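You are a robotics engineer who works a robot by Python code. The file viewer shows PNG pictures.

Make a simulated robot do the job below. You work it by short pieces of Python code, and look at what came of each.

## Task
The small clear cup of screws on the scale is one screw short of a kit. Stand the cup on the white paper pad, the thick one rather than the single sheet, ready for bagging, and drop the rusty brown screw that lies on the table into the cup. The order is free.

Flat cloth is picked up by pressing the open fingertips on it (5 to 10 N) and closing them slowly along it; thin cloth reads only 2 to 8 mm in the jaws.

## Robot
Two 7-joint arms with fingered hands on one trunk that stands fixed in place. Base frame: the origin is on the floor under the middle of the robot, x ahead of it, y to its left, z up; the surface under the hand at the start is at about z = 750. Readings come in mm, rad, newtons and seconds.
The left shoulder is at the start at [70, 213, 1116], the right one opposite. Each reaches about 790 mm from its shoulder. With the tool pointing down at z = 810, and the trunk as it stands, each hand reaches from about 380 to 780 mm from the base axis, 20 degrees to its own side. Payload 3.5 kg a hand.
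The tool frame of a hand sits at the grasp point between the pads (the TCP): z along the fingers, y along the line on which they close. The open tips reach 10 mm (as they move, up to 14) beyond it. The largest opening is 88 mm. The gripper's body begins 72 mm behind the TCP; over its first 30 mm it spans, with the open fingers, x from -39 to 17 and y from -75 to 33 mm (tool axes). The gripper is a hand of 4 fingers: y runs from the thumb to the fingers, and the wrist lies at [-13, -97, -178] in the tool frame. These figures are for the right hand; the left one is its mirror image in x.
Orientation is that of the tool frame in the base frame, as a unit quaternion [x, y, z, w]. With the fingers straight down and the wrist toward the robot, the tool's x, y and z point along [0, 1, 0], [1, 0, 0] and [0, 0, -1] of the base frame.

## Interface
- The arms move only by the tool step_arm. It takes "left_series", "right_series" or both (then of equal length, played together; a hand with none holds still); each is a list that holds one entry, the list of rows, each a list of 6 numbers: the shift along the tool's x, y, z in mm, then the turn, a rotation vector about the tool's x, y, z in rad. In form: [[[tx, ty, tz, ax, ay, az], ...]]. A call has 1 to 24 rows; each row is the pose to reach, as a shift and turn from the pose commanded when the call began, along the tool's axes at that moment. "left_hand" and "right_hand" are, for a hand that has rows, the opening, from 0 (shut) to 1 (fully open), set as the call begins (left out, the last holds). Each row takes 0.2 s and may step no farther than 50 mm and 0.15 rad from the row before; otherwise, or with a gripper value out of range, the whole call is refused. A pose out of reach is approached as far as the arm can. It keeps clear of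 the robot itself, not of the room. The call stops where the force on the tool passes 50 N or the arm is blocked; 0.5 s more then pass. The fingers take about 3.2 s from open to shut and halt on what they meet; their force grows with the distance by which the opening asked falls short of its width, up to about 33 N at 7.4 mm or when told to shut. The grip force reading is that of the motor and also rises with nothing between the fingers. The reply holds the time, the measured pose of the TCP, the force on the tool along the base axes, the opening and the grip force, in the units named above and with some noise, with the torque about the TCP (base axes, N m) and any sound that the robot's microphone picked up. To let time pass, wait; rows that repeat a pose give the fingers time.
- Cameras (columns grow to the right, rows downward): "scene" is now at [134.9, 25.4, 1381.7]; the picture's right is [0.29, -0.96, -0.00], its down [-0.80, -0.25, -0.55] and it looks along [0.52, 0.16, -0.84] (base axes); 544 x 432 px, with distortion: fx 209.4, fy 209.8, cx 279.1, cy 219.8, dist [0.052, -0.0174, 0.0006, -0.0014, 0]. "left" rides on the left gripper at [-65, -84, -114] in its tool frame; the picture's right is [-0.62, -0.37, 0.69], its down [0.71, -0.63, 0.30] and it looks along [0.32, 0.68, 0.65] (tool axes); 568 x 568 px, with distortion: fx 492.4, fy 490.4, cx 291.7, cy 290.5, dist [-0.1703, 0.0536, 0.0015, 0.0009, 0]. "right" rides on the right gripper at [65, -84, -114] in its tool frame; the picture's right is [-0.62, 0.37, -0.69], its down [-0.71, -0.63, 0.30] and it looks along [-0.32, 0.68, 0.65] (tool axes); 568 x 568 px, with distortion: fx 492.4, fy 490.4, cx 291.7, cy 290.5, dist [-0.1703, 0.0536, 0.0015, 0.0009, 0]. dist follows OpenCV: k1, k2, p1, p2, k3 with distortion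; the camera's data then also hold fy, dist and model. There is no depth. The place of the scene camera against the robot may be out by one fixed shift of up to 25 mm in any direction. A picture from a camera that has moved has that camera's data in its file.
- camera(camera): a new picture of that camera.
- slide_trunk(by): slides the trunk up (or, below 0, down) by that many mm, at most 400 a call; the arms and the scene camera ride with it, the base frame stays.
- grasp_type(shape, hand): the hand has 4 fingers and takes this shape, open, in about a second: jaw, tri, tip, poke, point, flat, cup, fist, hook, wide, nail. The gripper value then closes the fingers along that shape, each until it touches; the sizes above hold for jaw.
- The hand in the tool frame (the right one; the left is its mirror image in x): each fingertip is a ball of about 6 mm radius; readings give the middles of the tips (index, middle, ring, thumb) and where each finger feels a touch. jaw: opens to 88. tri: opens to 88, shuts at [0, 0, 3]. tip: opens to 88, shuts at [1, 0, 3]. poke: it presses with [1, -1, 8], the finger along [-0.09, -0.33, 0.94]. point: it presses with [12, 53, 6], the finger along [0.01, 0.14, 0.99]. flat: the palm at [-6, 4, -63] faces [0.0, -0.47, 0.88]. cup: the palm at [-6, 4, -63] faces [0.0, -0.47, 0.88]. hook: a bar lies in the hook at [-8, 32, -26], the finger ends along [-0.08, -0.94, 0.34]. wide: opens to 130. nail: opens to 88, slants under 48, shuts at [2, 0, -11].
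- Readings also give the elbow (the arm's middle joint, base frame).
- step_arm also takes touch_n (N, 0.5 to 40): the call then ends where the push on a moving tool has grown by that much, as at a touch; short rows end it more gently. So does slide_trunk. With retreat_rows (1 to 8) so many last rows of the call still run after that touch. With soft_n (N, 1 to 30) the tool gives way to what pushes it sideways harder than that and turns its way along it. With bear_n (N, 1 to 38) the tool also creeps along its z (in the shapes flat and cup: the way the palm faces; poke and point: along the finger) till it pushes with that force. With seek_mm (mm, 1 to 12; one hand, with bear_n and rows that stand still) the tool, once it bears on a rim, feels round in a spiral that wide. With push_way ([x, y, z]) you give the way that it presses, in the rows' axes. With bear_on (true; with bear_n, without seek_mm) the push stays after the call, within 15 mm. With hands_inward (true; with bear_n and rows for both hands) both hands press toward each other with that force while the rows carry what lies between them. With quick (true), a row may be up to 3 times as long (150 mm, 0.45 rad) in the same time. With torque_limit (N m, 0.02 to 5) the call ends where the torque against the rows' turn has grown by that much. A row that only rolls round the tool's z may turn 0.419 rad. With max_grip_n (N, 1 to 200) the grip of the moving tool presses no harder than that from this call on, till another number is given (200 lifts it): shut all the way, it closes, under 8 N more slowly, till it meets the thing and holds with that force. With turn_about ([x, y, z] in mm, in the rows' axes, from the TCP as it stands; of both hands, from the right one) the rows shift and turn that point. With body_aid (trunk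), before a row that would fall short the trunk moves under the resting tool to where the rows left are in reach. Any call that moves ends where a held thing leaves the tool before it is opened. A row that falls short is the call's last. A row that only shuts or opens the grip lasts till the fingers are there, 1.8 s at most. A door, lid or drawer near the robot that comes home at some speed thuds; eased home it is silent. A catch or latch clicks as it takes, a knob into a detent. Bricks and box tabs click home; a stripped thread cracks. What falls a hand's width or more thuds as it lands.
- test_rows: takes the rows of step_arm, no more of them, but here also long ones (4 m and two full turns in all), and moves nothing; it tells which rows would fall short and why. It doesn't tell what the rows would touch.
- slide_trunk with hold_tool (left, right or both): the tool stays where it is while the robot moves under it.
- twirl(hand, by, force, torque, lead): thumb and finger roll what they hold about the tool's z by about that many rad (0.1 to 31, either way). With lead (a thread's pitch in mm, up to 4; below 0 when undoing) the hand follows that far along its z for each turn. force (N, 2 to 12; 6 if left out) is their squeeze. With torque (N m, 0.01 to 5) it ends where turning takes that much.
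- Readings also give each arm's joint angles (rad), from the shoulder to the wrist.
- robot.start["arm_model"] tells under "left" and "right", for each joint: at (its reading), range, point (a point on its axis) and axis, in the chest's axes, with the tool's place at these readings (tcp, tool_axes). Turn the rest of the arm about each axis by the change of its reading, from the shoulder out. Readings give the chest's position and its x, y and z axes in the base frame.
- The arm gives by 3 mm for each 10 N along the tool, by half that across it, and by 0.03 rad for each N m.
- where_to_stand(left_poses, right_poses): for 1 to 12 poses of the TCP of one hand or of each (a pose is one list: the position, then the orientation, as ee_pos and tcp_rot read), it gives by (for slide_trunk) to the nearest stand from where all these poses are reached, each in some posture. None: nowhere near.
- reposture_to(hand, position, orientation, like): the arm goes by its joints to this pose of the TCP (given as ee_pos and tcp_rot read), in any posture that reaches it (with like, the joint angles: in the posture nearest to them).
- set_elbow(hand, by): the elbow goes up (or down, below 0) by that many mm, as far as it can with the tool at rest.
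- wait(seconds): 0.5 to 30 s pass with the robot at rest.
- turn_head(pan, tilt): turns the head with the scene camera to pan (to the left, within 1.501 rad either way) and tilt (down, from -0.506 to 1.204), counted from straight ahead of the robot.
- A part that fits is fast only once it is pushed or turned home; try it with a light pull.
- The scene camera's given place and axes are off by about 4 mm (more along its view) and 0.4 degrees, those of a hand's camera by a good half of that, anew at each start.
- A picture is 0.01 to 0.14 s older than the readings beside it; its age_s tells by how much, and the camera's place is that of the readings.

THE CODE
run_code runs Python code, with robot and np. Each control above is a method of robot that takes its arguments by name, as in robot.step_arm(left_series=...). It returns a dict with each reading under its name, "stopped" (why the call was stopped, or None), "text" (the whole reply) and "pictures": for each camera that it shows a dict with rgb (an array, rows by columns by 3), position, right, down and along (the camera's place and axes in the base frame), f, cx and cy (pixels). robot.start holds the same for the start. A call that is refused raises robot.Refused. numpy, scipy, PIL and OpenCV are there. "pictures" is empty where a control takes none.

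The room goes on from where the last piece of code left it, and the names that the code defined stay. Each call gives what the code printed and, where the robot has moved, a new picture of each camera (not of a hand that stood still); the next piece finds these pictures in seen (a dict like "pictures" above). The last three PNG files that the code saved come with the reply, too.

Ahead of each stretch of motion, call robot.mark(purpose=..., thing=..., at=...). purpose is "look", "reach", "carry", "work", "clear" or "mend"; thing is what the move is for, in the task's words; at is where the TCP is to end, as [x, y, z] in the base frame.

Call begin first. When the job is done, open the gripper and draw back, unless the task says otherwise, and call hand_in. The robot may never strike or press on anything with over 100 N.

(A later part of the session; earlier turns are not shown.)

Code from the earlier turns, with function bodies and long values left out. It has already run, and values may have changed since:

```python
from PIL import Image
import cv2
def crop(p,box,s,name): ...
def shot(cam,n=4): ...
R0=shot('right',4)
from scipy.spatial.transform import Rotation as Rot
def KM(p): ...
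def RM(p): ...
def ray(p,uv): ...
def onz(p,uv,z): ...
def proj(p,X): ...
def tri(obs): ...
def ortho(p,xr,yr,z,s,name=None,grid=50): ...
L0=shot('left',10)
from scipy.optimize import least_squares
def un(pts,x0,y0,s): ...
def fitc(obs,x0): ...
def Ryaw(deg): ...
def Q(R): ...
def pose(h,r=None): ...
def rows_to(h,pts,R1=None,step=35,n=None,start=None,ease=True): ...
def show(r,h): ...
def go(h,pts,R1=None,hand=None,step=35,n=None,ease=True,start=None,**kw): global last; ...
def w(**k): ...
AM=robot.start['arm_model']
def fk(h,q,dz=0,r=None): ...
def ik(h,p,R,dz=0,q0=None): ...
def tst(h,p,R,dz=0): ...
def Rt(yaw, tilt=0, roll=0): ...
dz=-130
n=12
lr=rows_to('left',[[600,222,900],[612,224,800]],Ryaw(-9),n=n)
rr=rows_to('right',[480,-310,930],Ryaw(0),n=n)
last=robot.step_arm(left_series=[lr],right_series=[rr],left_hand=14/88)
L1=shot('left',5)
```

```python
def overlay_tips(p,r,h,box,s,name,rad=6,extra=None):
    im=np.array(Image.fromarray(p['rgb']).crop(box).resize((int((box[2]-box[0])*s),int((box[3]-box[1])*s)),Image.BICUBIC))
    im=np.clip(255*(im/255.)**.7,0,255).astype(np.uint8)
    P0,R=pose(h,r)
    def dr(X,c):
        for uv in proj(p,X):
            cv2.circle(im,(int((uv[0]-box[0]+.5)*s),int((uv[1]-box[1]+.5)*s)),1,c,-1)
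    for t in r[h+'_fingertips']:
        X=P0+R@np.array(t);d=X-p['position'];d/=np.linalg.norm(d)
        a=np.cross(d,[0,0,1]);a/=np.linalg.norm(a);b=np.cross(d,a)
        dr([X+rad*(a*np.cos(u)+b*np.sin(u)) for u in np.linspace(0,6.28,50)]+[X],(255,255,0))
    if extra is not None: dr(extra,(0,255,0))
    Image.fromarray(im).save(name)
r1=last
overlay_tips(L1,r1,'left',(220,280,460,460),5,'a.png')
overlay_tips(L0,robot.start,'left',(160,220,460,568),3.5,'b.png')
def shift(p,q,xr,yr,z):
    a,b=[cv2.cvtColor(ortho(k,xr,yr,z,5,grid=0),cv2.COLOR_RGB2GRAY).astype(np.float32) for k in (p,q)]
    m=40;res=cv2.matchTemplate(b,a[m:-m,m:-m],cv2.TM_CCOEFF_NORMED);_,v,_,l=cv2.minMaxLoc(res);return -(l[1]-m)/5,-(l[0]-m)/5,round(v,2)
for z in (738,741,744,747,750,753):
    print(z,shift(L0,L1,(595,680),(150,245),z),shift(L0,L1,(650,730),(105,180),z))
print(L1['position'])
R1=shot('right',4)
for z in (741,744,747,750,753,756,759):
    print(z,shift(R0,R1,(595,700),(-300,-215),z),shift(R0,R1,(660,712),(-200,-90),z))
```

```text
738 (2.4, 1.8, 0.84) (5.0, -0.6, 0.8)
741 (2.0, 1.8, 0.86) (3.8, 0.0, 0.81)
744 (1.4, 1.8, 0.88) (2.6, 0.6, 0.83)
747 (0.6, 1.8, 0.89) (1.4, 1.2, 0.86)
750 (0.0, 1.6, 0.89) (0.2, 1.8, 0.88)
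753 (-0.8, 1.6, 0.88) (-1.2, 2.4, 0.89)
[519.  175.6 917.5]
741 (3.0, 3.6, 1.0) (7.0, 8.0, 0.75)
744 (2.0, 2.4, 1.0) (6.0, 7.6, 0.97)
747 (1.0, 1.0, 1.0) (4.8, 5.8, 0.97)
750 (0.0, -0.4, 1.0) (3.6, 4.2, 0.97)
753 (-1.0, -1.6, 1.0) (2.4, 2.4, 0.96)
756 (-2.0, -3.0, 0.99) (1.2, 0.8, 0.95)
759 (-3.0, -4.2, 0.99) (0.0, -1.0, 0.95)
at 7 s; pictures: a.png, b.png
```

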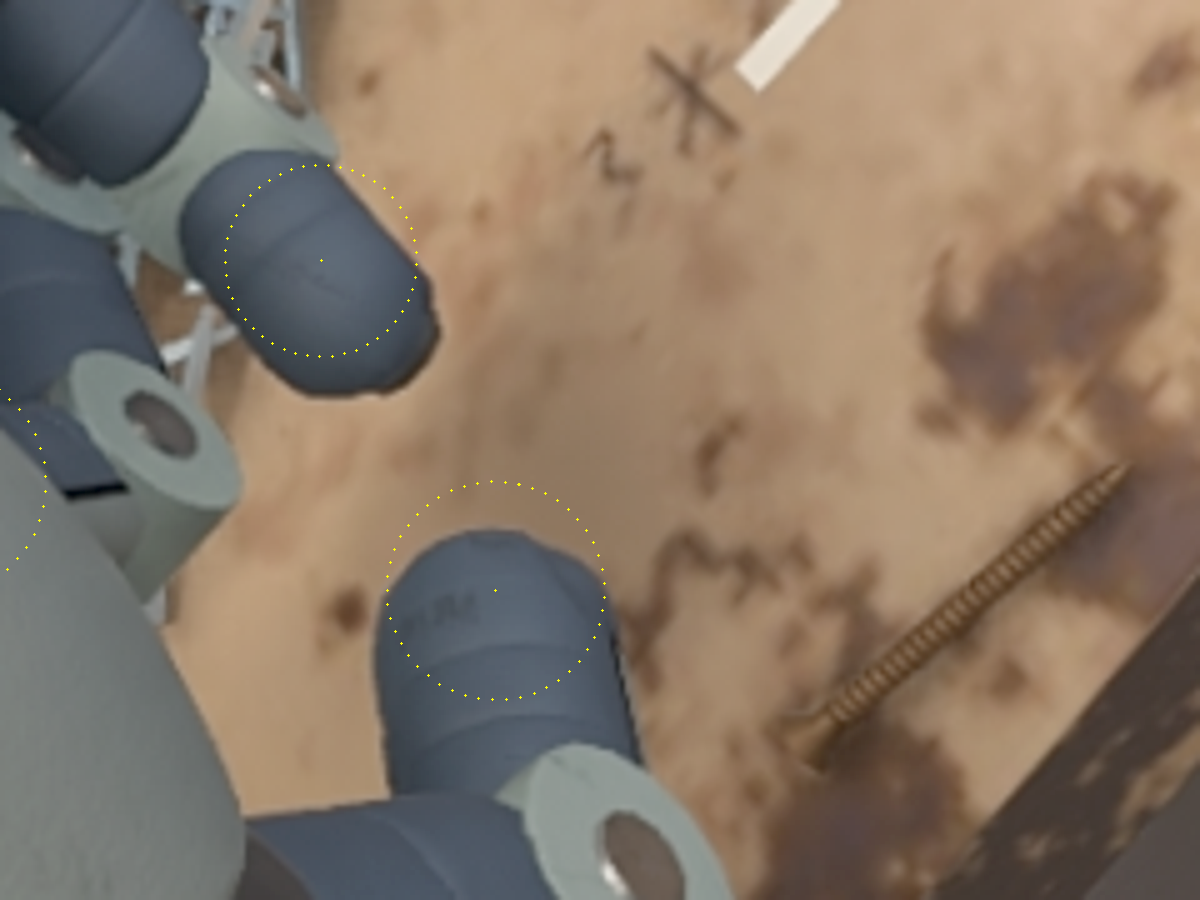

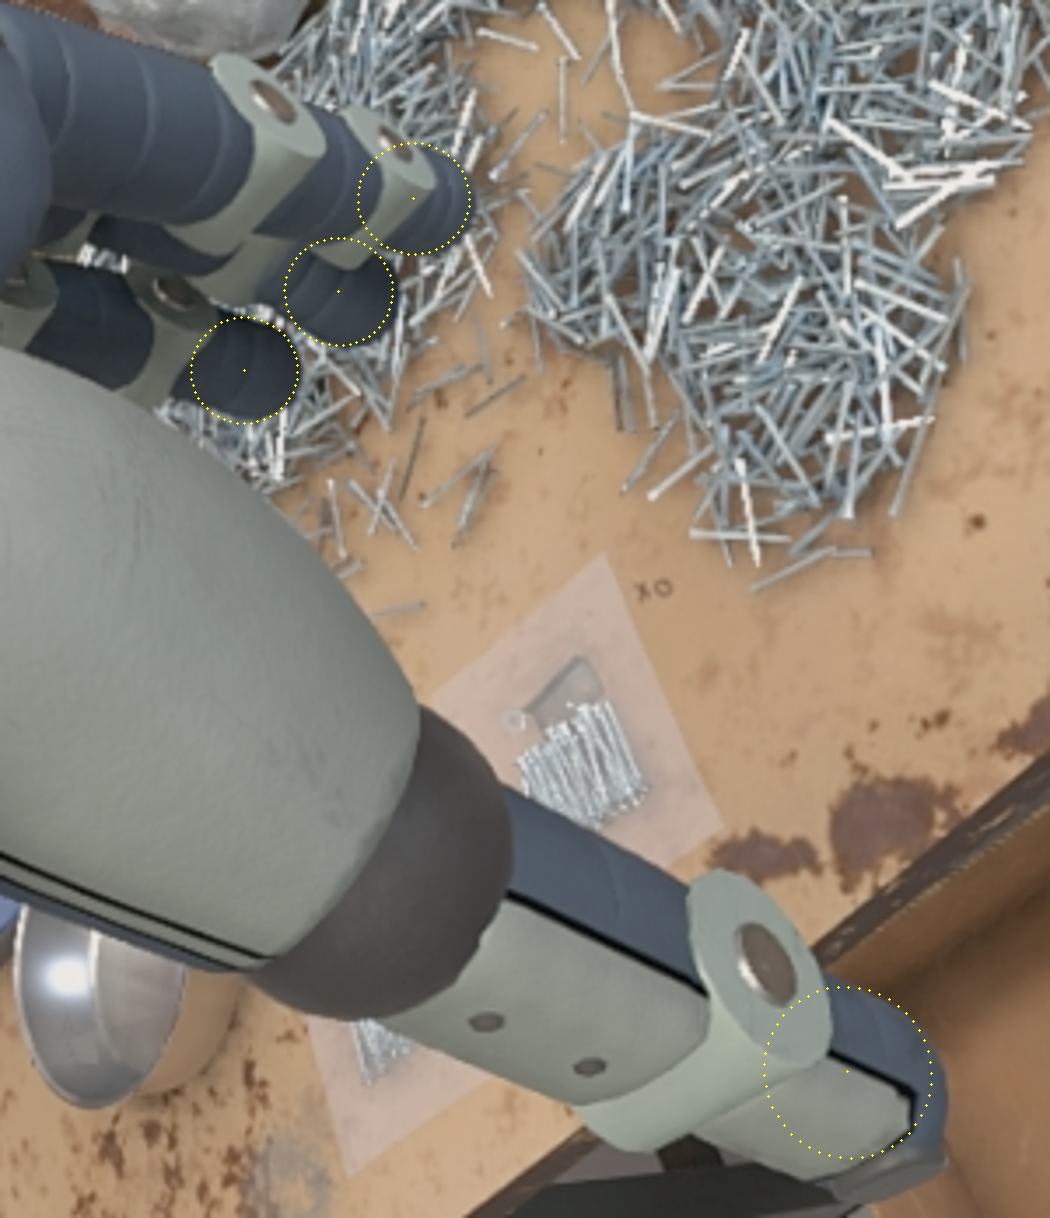

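```python
r=robot.camera(camera='left'); print(r['text']); print(list(r))
print(r['pictures']['left']['position'], seen['left']['position'])
P0,R=pose('left'); print(R.T@(L1['position']-P0))
P0,R=pose('left',robot.start); print(R.T@(L0['position']-P0), RM(L0)@R)
```

```text
taken
['stopped', 'text', 'taken', 'pictures']
[519.  175.6 917.5] [519.  175.6 917.5]
[ -62.67595586  -84.79135043 -114.31116065]
[ -64.9  -82.9 -114.3] [[-0.6191 -0.3697  0.6928]
 [ 0.715  -0.6303  0.3025]
 [ 0.3248  0.6827  0.6545]]
at 7 s; pictures: none, as the robot has not moved
```

```python
hd,tp=un([(797,745),(1130,465)],220,280,5)
H=onz(L1,hd,752.5);T=onz(L1,tp,751);print(H,T,np.linalg.norm(H-T),np.degrees(np.arctan2((H-T)[0],(H-T)[1])))
print('edge',[onz(L1,u,750).round(1) for u in un([(1195,572),(912,895)],220,280,5)])
P0,R=pose('left')
for uv in un([(345,305),(490,640)],220,280,5):
    d=R.T@ray(L1,uv);o=R.T@(L1['position']-P0)
    print([(o+d*(x-o[0])/d[0]).round(1) for x in (-2,0,2)])
L1=shot('left',12)
im=Image.fromarray(np.clip(255*(L1['rgb']/160.)**.7,0,255).astype(np.uint8)).crop((235,290,375,470)).resize((980,1260),Image.LANCZOS);im.save('a.png')
```

```text
[613.44472867 241.90052691 752.5       ] [607.08562325 207.57508946 751.        ] 34.94172116907171 10.495580867275564
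edge [array([598.1, 210.3, 750. ]), array([598.9, 243.6, 750. ])]
[array([ -2. ,   8.9, -11.6]), array([ 0. , 11.9, -8.2]), array([ 2. , 15. , -4.8])]
[array([ -2. , -18. , -14.5]), array([ -0. , -15.8, -11.2]), array([  2. , -13.6,  -7.9])]
at 7 s; pictures: a.png
```

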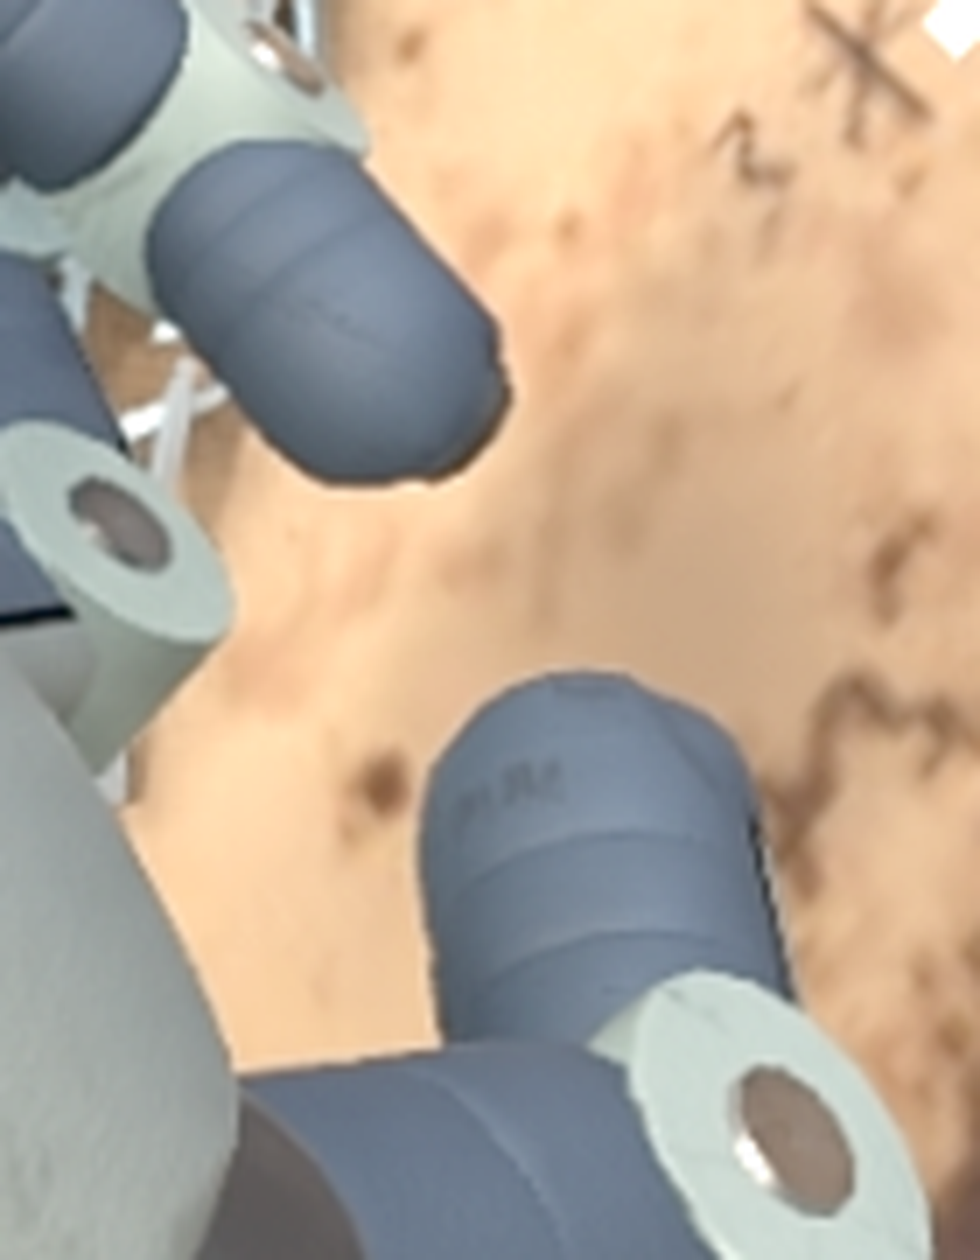

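```python
robot.mark(purpose='reach',thing='the rusty brown screw',at=[614,227.4,745])
go('left',[614,227.4,753],Ryaw(-10.5),n=6)
L2=shot('left',5);r2=last
overlay_tips(L2,r2,'left',(220,280,460,460),5,'a.png',extra=np.linspace(H,T,30))
ortho(L2,(580,680),(150,300),750,8,'b.png',grid=10)
for z in (746,748,750,752): print(z,shift(L1,L2,(595,680),(150,212),z))
P0,R=pose('left'); print(R.T@(L2['position']-P0))
```

```text
stopped None t 8.4
   left_ee_pos [614.8, 226.0, 750.2]
   left_tcp_rot [0.768, 0.64, 0.0, 0.001]
   left_force [0.4, -0.8, -1.8]
   left_moment [0.0, -0.01, 0.01]
   left_grip_width 15.7
   left_grip_force 0.1
   left_shape nail
   left_fingertips [[-1.9, 13.0, -11.5], [8.3, -4.2, -40.2], [20.9, -5.0, -46.7], [-2.3, -14.2, -12.0]]
   left_joint angles [2.168, 0.476, 0.449, 1.578, 0.33, -0.003, -0.621]
   left_elbow [308.4, 337.3, 1111.7]
746 (2.0, -3.0, 0.99)
748 (1.4, -2.8, 0.99)
750 (0.6, -2.8, 0.99)
752 (0.0, -2.8, 0.99)
[ -64.39132051  -83.51041539 -114.84610731]
at 8 s; pictures: scene, left, a.png, b.png
```

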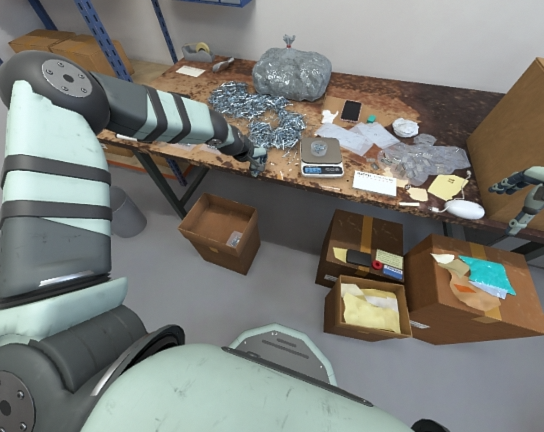

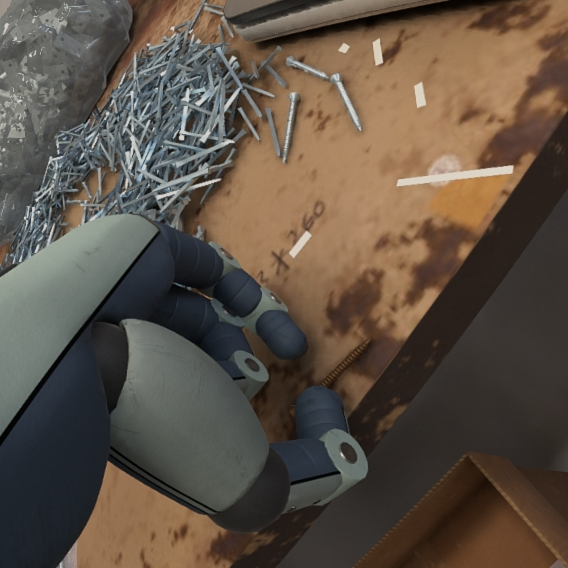

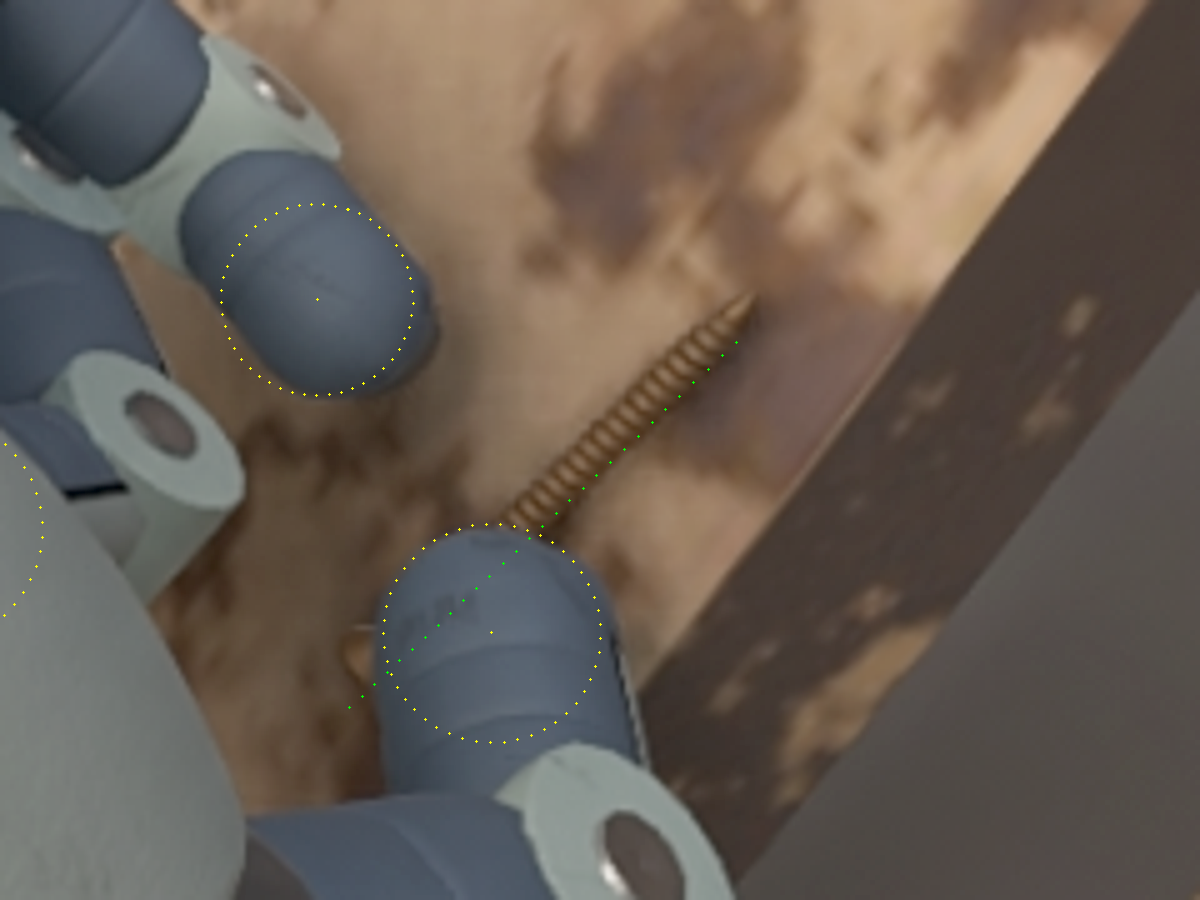

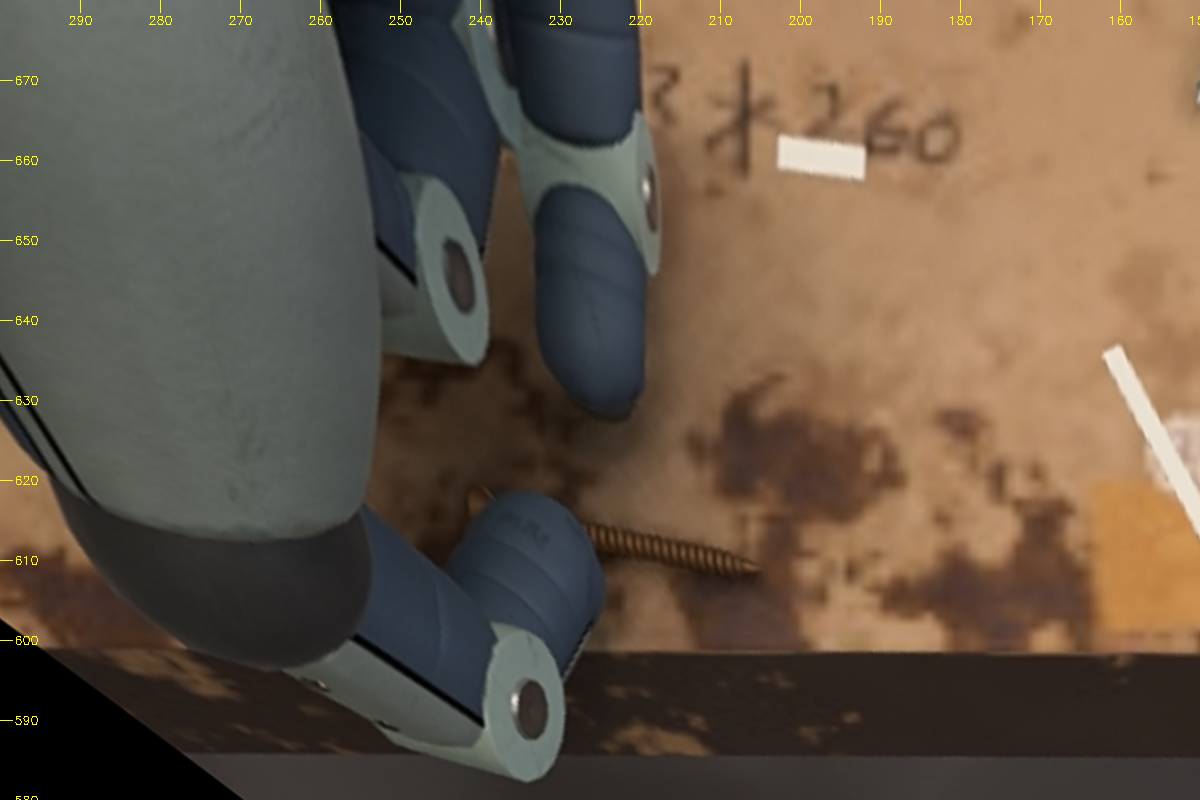

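```python
last=robot.step_arm(left_series=[[[0,0,1,0,0,0],[0,0,2,0,0,0],[0,0,2,0,0,0],[0,0,2,0,0,0]]],bear_n=3)
print(last['text'])
L3=shot('left',3)
overlay_tips(L3,last,'left',(220,280,460,460),5,'a.png')
```

```text
time_s: 9.7
left_ee_pos: [615.2, 225.1, 744.1]
left_tcp_rot: [0.769, 0.64, 0.001, 0.002]
left_force: [0.2, -0.5, 2.4]
left_mean force: [0.15, -0.26, 1.25]
left_moment: [-0.05, -0.04, 0.02]
left_grip_width: 16.0
left_grip_force: 0.0
left_shape: nail
left_fingertips: [[-1.9, 13.0, -11.5], [8.3, -4.2, -40.2], [20.9, -5.0, -46.7], [-2.3, -14.2, -12.0]]
left_touch: [[-5.8, 9.5, -5.1], -, -, -]
left_joint angles: [2.152, 0.476, 0.447, 1.574, 0.319, 0.009, -0.623]
left_elbow: [308.2, 333.5, 1110.8]
right_ee_pos: [478.9, -311.3, 931.6]
right_tcp_rot: [0.708, 0.707, -0.001, -0.001]
right_force: [-0.7, 0.8, 0.3]
right_mean force: [-0.18, 0.05, 0.12]
right_moment: [-0.01, 0.01, -0.01]
right_grip_width: 87.8
right_grip_force: 0.0
right_shape: jaw
right_fingertips: [[5.4, 48.7, 1.8], [-9.0, 49.5, 2.9], [-23.0, 49.3, 0.5], [-0.2, -50.0, 0.5]]
right_joint angles: [2.971, 0.824, 0.382, 2.033, 0.852, -0.197, -0.588]
right_elbow: [131.0, -421.6, 1185.1]
left joints allow a turn about the tool's z of: [1.571, -1.571]
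trunk travel left (down, up): [-549.0, 291.0]
chest position: [3.1, 0.2, 983.9]
chest axes: [[1.0, 0.0, -0.0027], [0.0, 1.0, 0.0005], [0.0027, -0.0005, 1.0]]
head pan, tilt: [0.298, 0.991]
at 10 s; pictures: scene, left, a.png
```

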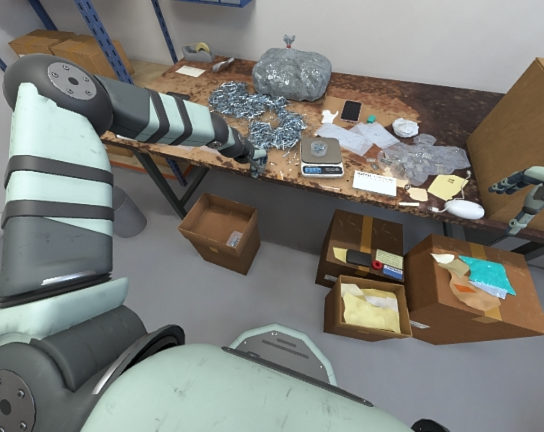

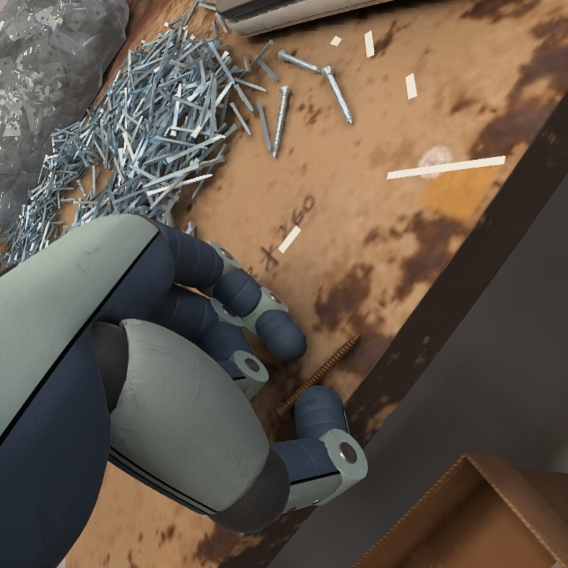

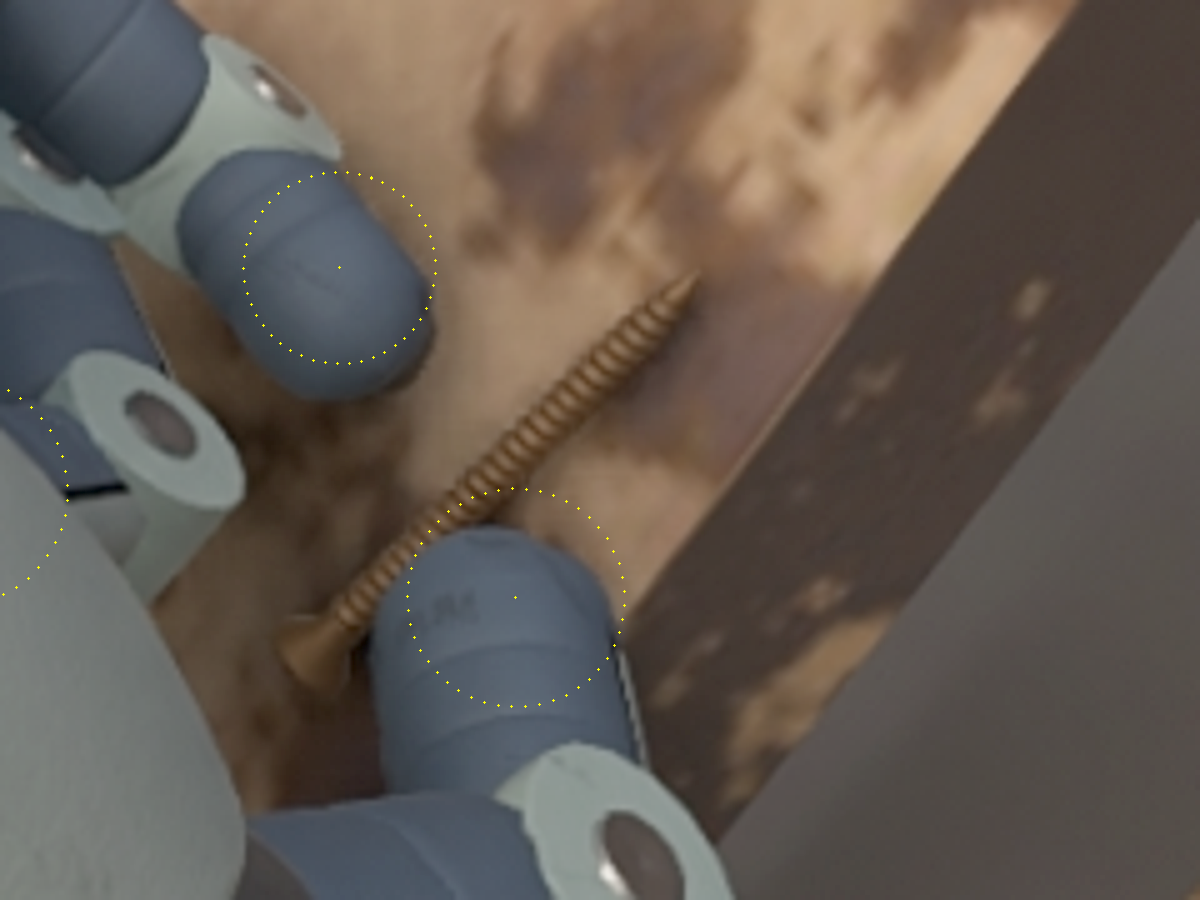

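```python
last=robot.step_arm(left_series=[[[0,0,0,0,0,0]]*3],left_hand=0,max_grip_n=5,bear_n=3)
show(last,'left')
L3=shot('left',3)
overlay_tips(L3,last,'left',(220,280,460,460),5,'a.png')
```

```text
stopped None t 11.4
   left_ee_pos [614.9, 225.4, 746.2]
   left_tcp_rot [0.769, 0.64, 0.001, 0.001]
   left_force [0.3, -0.4, 2.1]
   left_mean force [0.35, 0.28, 2.81]
   left_moment [0.01, 0.0, 0.0]
   left_grip_width 0.5
   left_grip_force 4.9
   left_shape nail
   left_fingertips [[-2.4, 3.7, -11.0], [6.7, -2.3, -44.1], [21.3, -5.9, -49.3], [-1.5, -6.5, -12.3]]
   left_touch [[-3.0, 0.6, -7.4], None, None, [-1.0, -2.6, -7.9]]
   left_joint angles [2.154, 0.476, 0.447, 1.576, 0.321, 0.007, -0.623]
   left_elbow [308.2, 333.5, 1110.8]
at 11 s; pictures: scene, left, a.png
```

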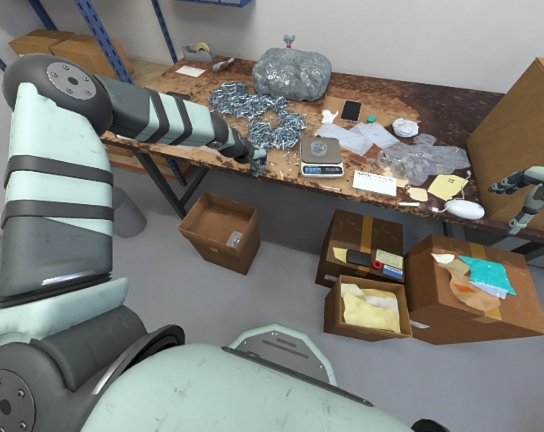

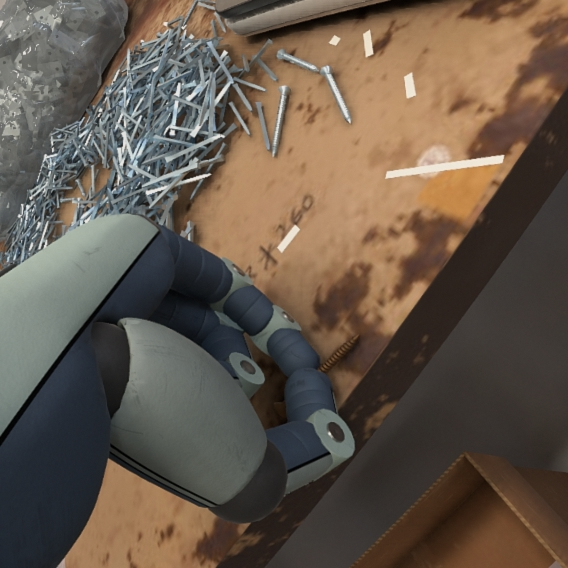

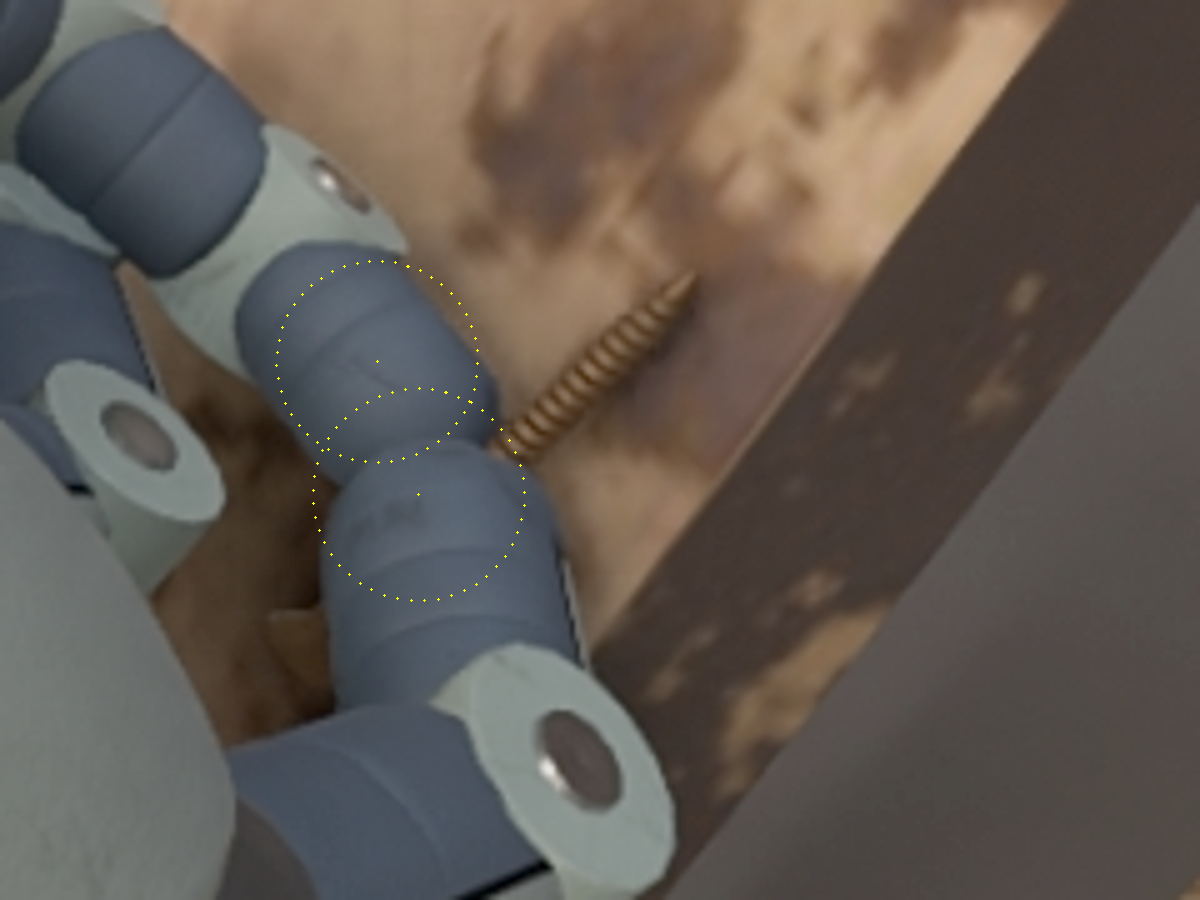

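```python
robot.mark(purpose='carry',thing='the rusty brown screw',at=[733,59,803])
last=robot.step_arm(left_series=[[[0,0,-8,0,0,0],[0,1,-16,0,0,0],[0,4,-24,0,0,0]]])
show(last,'left')
L4=shot('left',3)
overlay_tips(L4,last,'left',(220,280,460,460),5,'a.png')
```

```text
stopped None t 12.4
   left_ee_pos [618.4, 224.0, 767.8]
   left_tcp_rot [0.769, 0.64, 0.001, 0.001]
   left_force [0.9, -1.1, -0.1]
   left_moment [-0.01, -0.02, -0.03]
   left_grip_width 0.0
   left_grip_force 4.8
   left_shape nail
   left_fingertips [[-2.4, 3.7, -11.0], [6.5, -1.3, -46.8], [20.4, -4.4, -52.9], [-1.5, -6.5, -12.3]]
   left_touch [[-1.9, -1.1, -7.5], None, None, [-2.2, -3.6, -7.5]]
   left_joint angles [2.203, 0.464, 0.452, 1.567, 0.349, -0.042, -0.611]
   left_elbow [301.5, 334.4, 1123.3]
at 12 s; pictures: scene, left, a.png
```

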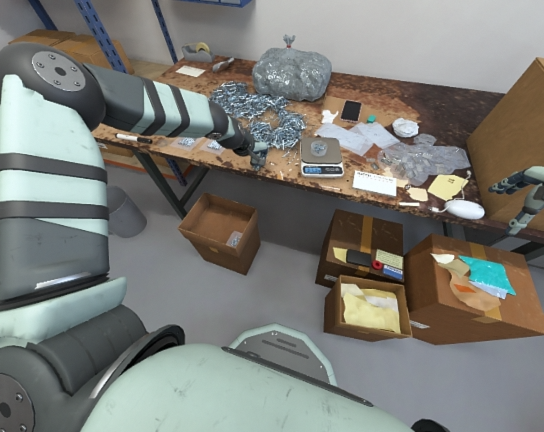

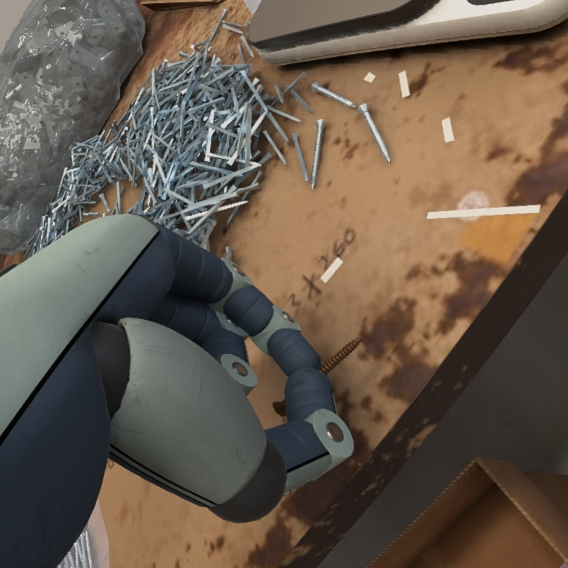

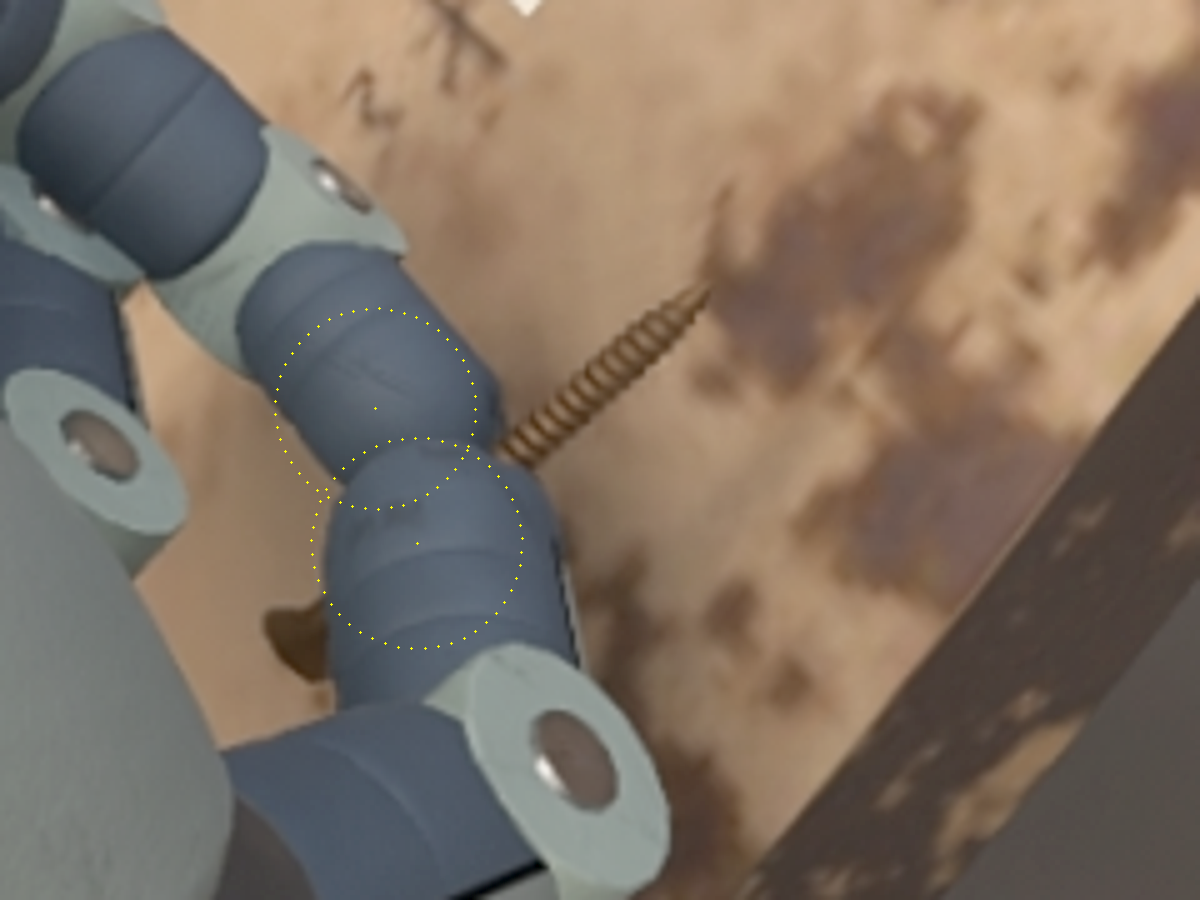

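```python
Rc=Rt(-8,4,-9)
pts=[[635,215,830],[660,80,850],[731,57,825]]
print(robot.test_rows(left_series=[rows_to('left',pts,Rc,n=14)])['text'])
go('left',pts,Rc,n=14)
L5=shot('left',6);r5=last
crop(L5,(220,200,520,500),4,'a.png')
```

```text
every row is in reach
left fingertips at the last pose, as now bent (base frame): [[734.0, 57.0, 837.0], [728.0, 73.0, 871.0], [727.0, 88.0, 874.0], [723.0, 59.0, 837.0]]
stopped None t 15.7
   left_ee_pos [732.3, 58.5, 824.7]
   left_tcp_rot [0.753, 0.652, -0.035, 0.079]
   left_force [0.1, 0.1, 0.6]
   left_moment [-0.02, 0.0, -0.02]
   left_grip_width 0.0
   left_grip_force 4.6
   left_shape nail
   left_fingertips [[-4.0, 3.0, -10.7], [6.5, -1.4, -47.6], [20.8, -4.2, -54.3], [-1.5, -6.5, -12.3]]
   left_touch [[-2.0, -1.2, -6.4], None, None, [-2.6, -2.8, -6.7]]
   left_joint angles [1.929, -0.007, 0.604, 0.763, 0.386, -0.41, -0.377]
   left_elbow [356.3, 198.1, 1067.7]
at 16 s; pictures: scene, left, a.png
```

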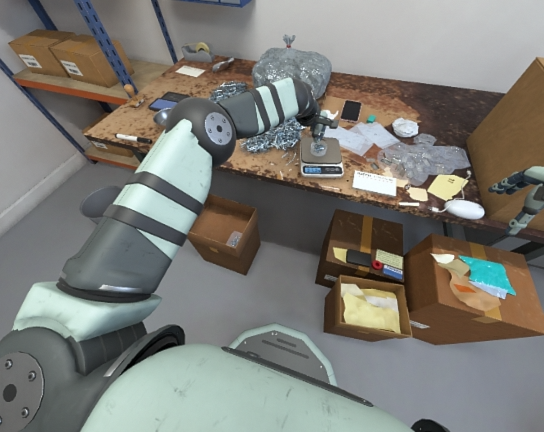

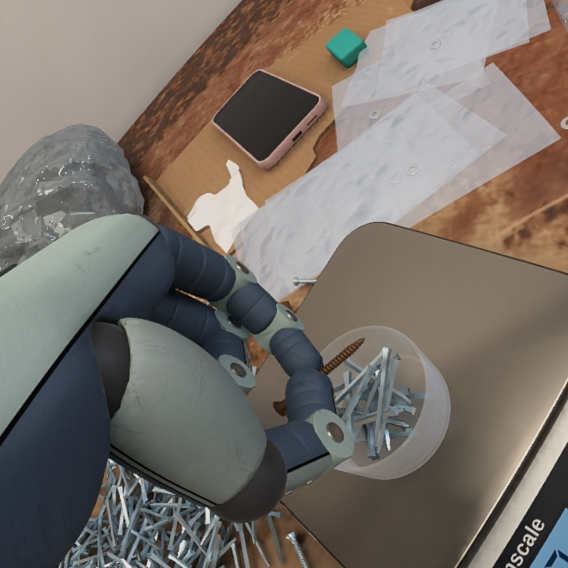

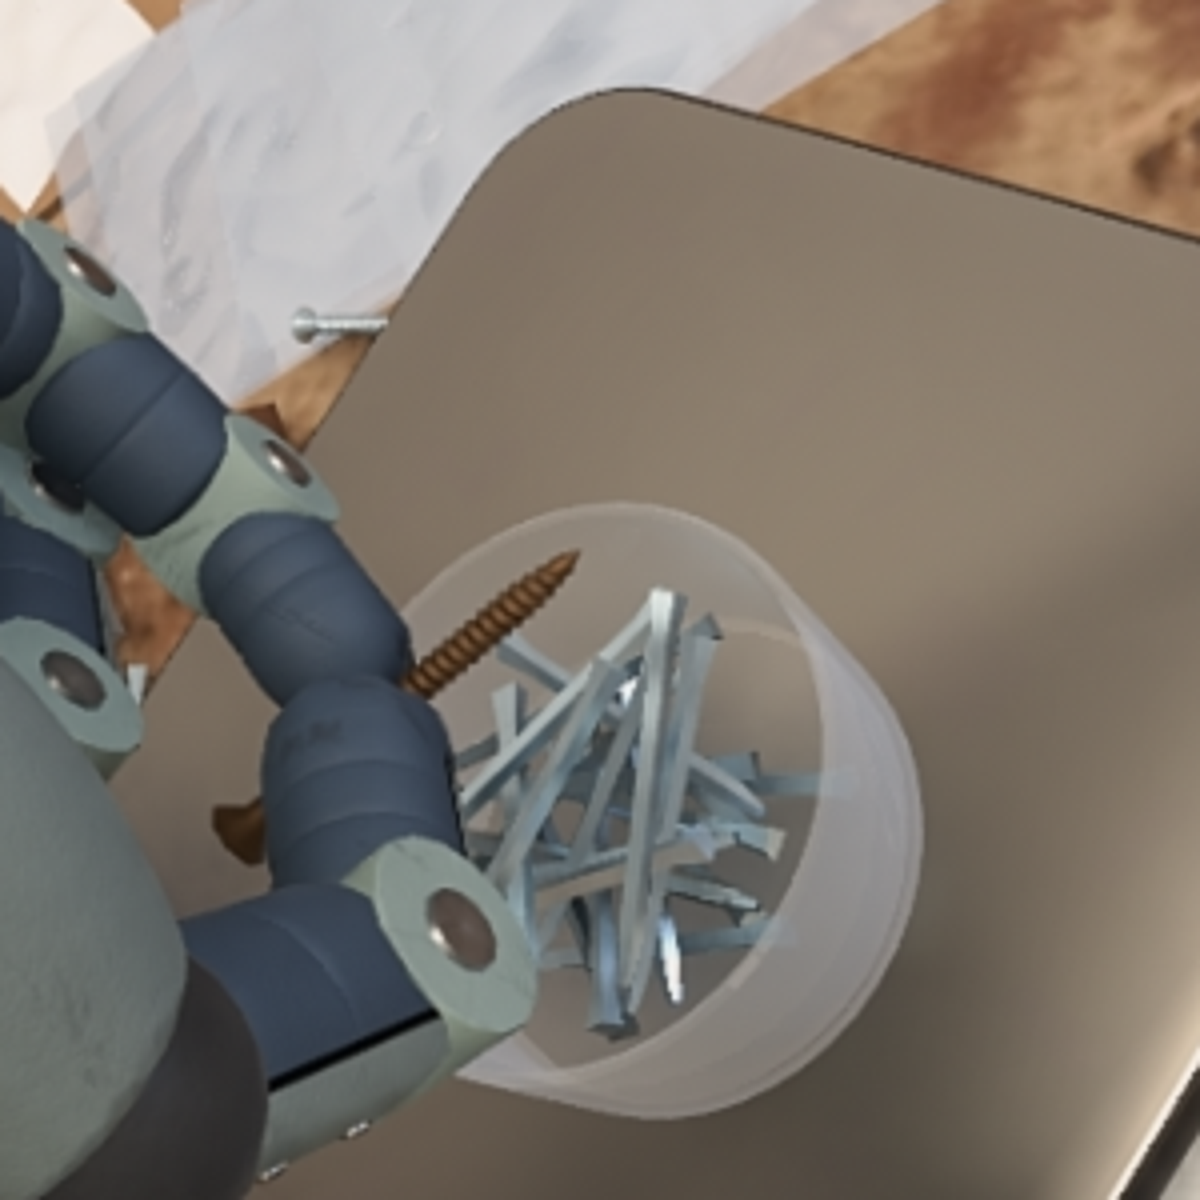

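```python
rim5=un([(410,603),(480,545),(550,512),(620,501),(700,518),(770,570),(812,660),(823,760),(800,870),(740,970),(660,1035),(570,1069),(480,1068)],220,200,4)
b5=un([(922,830),(905,930),(850,1025),(770,1090),(670,1119),(740,622)],220,200,4)
rimL=un([(168,570),(215,425),(330,282),(470,203),(610,181),(740,215),(825,320),(840,440),(800,570),(690,700),(560,765),(400,790),(270,762),(195,680)],485,105,12)
bL=un([(925,560),(890,690),(770,835),(640,905),(520,922),(400,890),(730,368)],485,105,12)
rimR=un([(75,310),(130,190),(320,120),(500,155),(680,260),(800,400),(843,560),(790,690),(600,768),(400,735),(200,600)],0,50,12)
bR=un([(450,937),(620,890),(250,885),(80,750),(5,600)],0,50,12)
for rr_,bb in (([(L0,rimL),(L5,rim5)],[(L0,bL),(L5,b5)]),([(R0,rimR),(L5,rim5)],[(R0,bR),(L5,b5)]),([(L0,rimL),(R0,rimR),(L5,rim5)],[(L0,bL),(R0,bR),(L5,b5)])):
    print(fitc(rr_,[730,50,800,27])[0],fitc(bb,[730,50,775,27])[0])
def fitz(p,pts,z):
    r=least_squares(lambda x:[np.linalg.norm(onz(p,uv,z)[:2]-x[:2])-x[2] for uv in pts],list(onz(p,np.mean(pts,0),z)[:2])+[25]);return r.x.round(1),np.std(r.fun).round(2)
for z in (795,800,805): print(z,fitz(L5,rim5,z),fitz(L0,rimL,z),fitz(R0,rimR,z))
for z in (770,775,780): print(z,fitz(L5,b5,z),fitz(L0,bL,z),fitz(R0,bR,z))
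print('top screw',tri([(L0,un([(648,236)],485,105,12)[0]),(L5,un([(668,595)],220,200,4)[0]),(R0,un([(700,605)],0,50,12)[0])]))
print('top screw tip',tri([(L0,un([(618,715)],485,105,12)[0]),(L5,un([(630,1012)],220,200,4)[0]),(R0,un([(135,482)],0,50,12)[0])]))
print('table screw',tri([(L0,un([(348,142)],400,90,5)[0]),(R0,un([(545,378)],0,0,5)[0]),(L5,un([(303,325)],220,200,4)[0])]))
```

```text
[735.7  57.7 798.   26.6] [734.8  58.3 775.5  25. ]
[743.6  59.8 786.5  28. ] [741.8  59.9 763.8  26.3]
[737.7  57.2 794.3  26.8] [737.4  57.4 770.3  25.3]
795 (array([738.3,  58.6,  27.1]), np.float64(0.19)) (array([737.6,  56.9,  26.9]), np.float64(0.34)) (array([735.5,  56.7,  26.9]), np.float64(0.19))
800 (array([734.7,  57.5,  26.2]), np.float64(0.18)) (array([733.8,  58.1,  26.6]), np.float64(0.34)) (array([731.3,  54.8,  26.5]), np.float64(0.19))
805 (array([731.1,  56.4,  25.2]), np.float64(0.18)) (array([730. ,  59.2,  26.2]), np.float64(0.34)) (array([727.1,  52.9,  26.1]), np.float64(0.19))
770 (array([738. ,  59.3,  25.6]), np.float64(0.08)) (array([738.8,  57. ,  25.5]), np.float64(0.22)) (array([737. ,  57.1,  25.7]), np.float64(0.02))
775 (array([734.9,  58.4,  24.8]), np.float64(0.07)) (array([735.2,  58.1,  25.2]), np.float64(0.21)) (array([733.1,  55.3,  25.4]), np.float64(0.02))
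780 (array([731.8,  57.4,  24.1]), np.float64(0.07)) (array([731.6,  59.2,  24.9]), np.float64(0.21)) (array([729.1,  53.5,  25. ]), np.float64(0.02))
top screw (array([736.59590919,  37.53267099, 802.29839826]), [array([0., 1.]), array([ 3.9, -1.7]), array([ 0.5, -1.7])])
top screw tip (array([716.2906706 ,  66.26671185, 791.46641748]), [array([0.3, 0.8]), array([3., 1.]), array([ 1.5, -1.4])])
table screw (array([861.24324975,  54.21580609, 747.33422099]), [array([-0.1,  0.1]), array([ 0.5, -1.9]), array([3.4, 0.4])])
at 16 s; pictures: none, as the robot has not moved
```

```python
tgt=np.array([736,58,799])-Rc@np.array([-1,-2,-7]);print(tgt)
def cpose(h,p,r=None):
    # TCP as the mean of the reading and what the camera's place implies
    P0,R=pose(h,r);return (P0+p['position']-R@np.array([-64.2,-84,-114]))/2,R
print(cpose('left',L5))
robot.mark(purpose='carry',thing='the rusty brown screw',at=tgt.round().tolist())
go('left',tgt,Rc,n=6,start=cpose('left',L5),touch_n=2)
L6=shot('left',4)
crop(L6,(180,200,480,500),4,'a.png')
```

```text
[738.44916717  57.54738407 792.08648288]
(array([731.72683145,  58.76635328, 824.78189773]), array([[ 0.14698288,  0.98785789,  0.05032719],
       [ 0.97679323, -0.13694665, -0.16468333],
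       [-0.15579159,  0.07336489, -0.98506171]]))
stopped None t 18.3
   left_ee_pos [737.7, 57.5, 792.9]
   left_tcp_rot [0.753, 0.652, -0.039, 0.076]
   left_force [0.0, -0.6, -0.6]
   left_moment [-0.03, -0.01, 0.05]
   left_grip_width 0.0
   left_grip_force 5.0
   left_shape nail
   left_fingertips [[-4.0, 3.0, -10.7], [6.5, -1.4, -47.6], [20.8, -4.2, -54.3], [-1.5, -6.5, -12.3]]
   left_touch [[-1.8, -1.4, -6.7], None, None, [-1.6, -3.1, -7.2]]
   left_joint angles [1.834, -0.035, 0.579, 0.667, 0.354, -0.421, -0.379]
   left_elbow [360.6, 184.9, 1039.8]
at 18 s; pictures: scene, left, a.png
```

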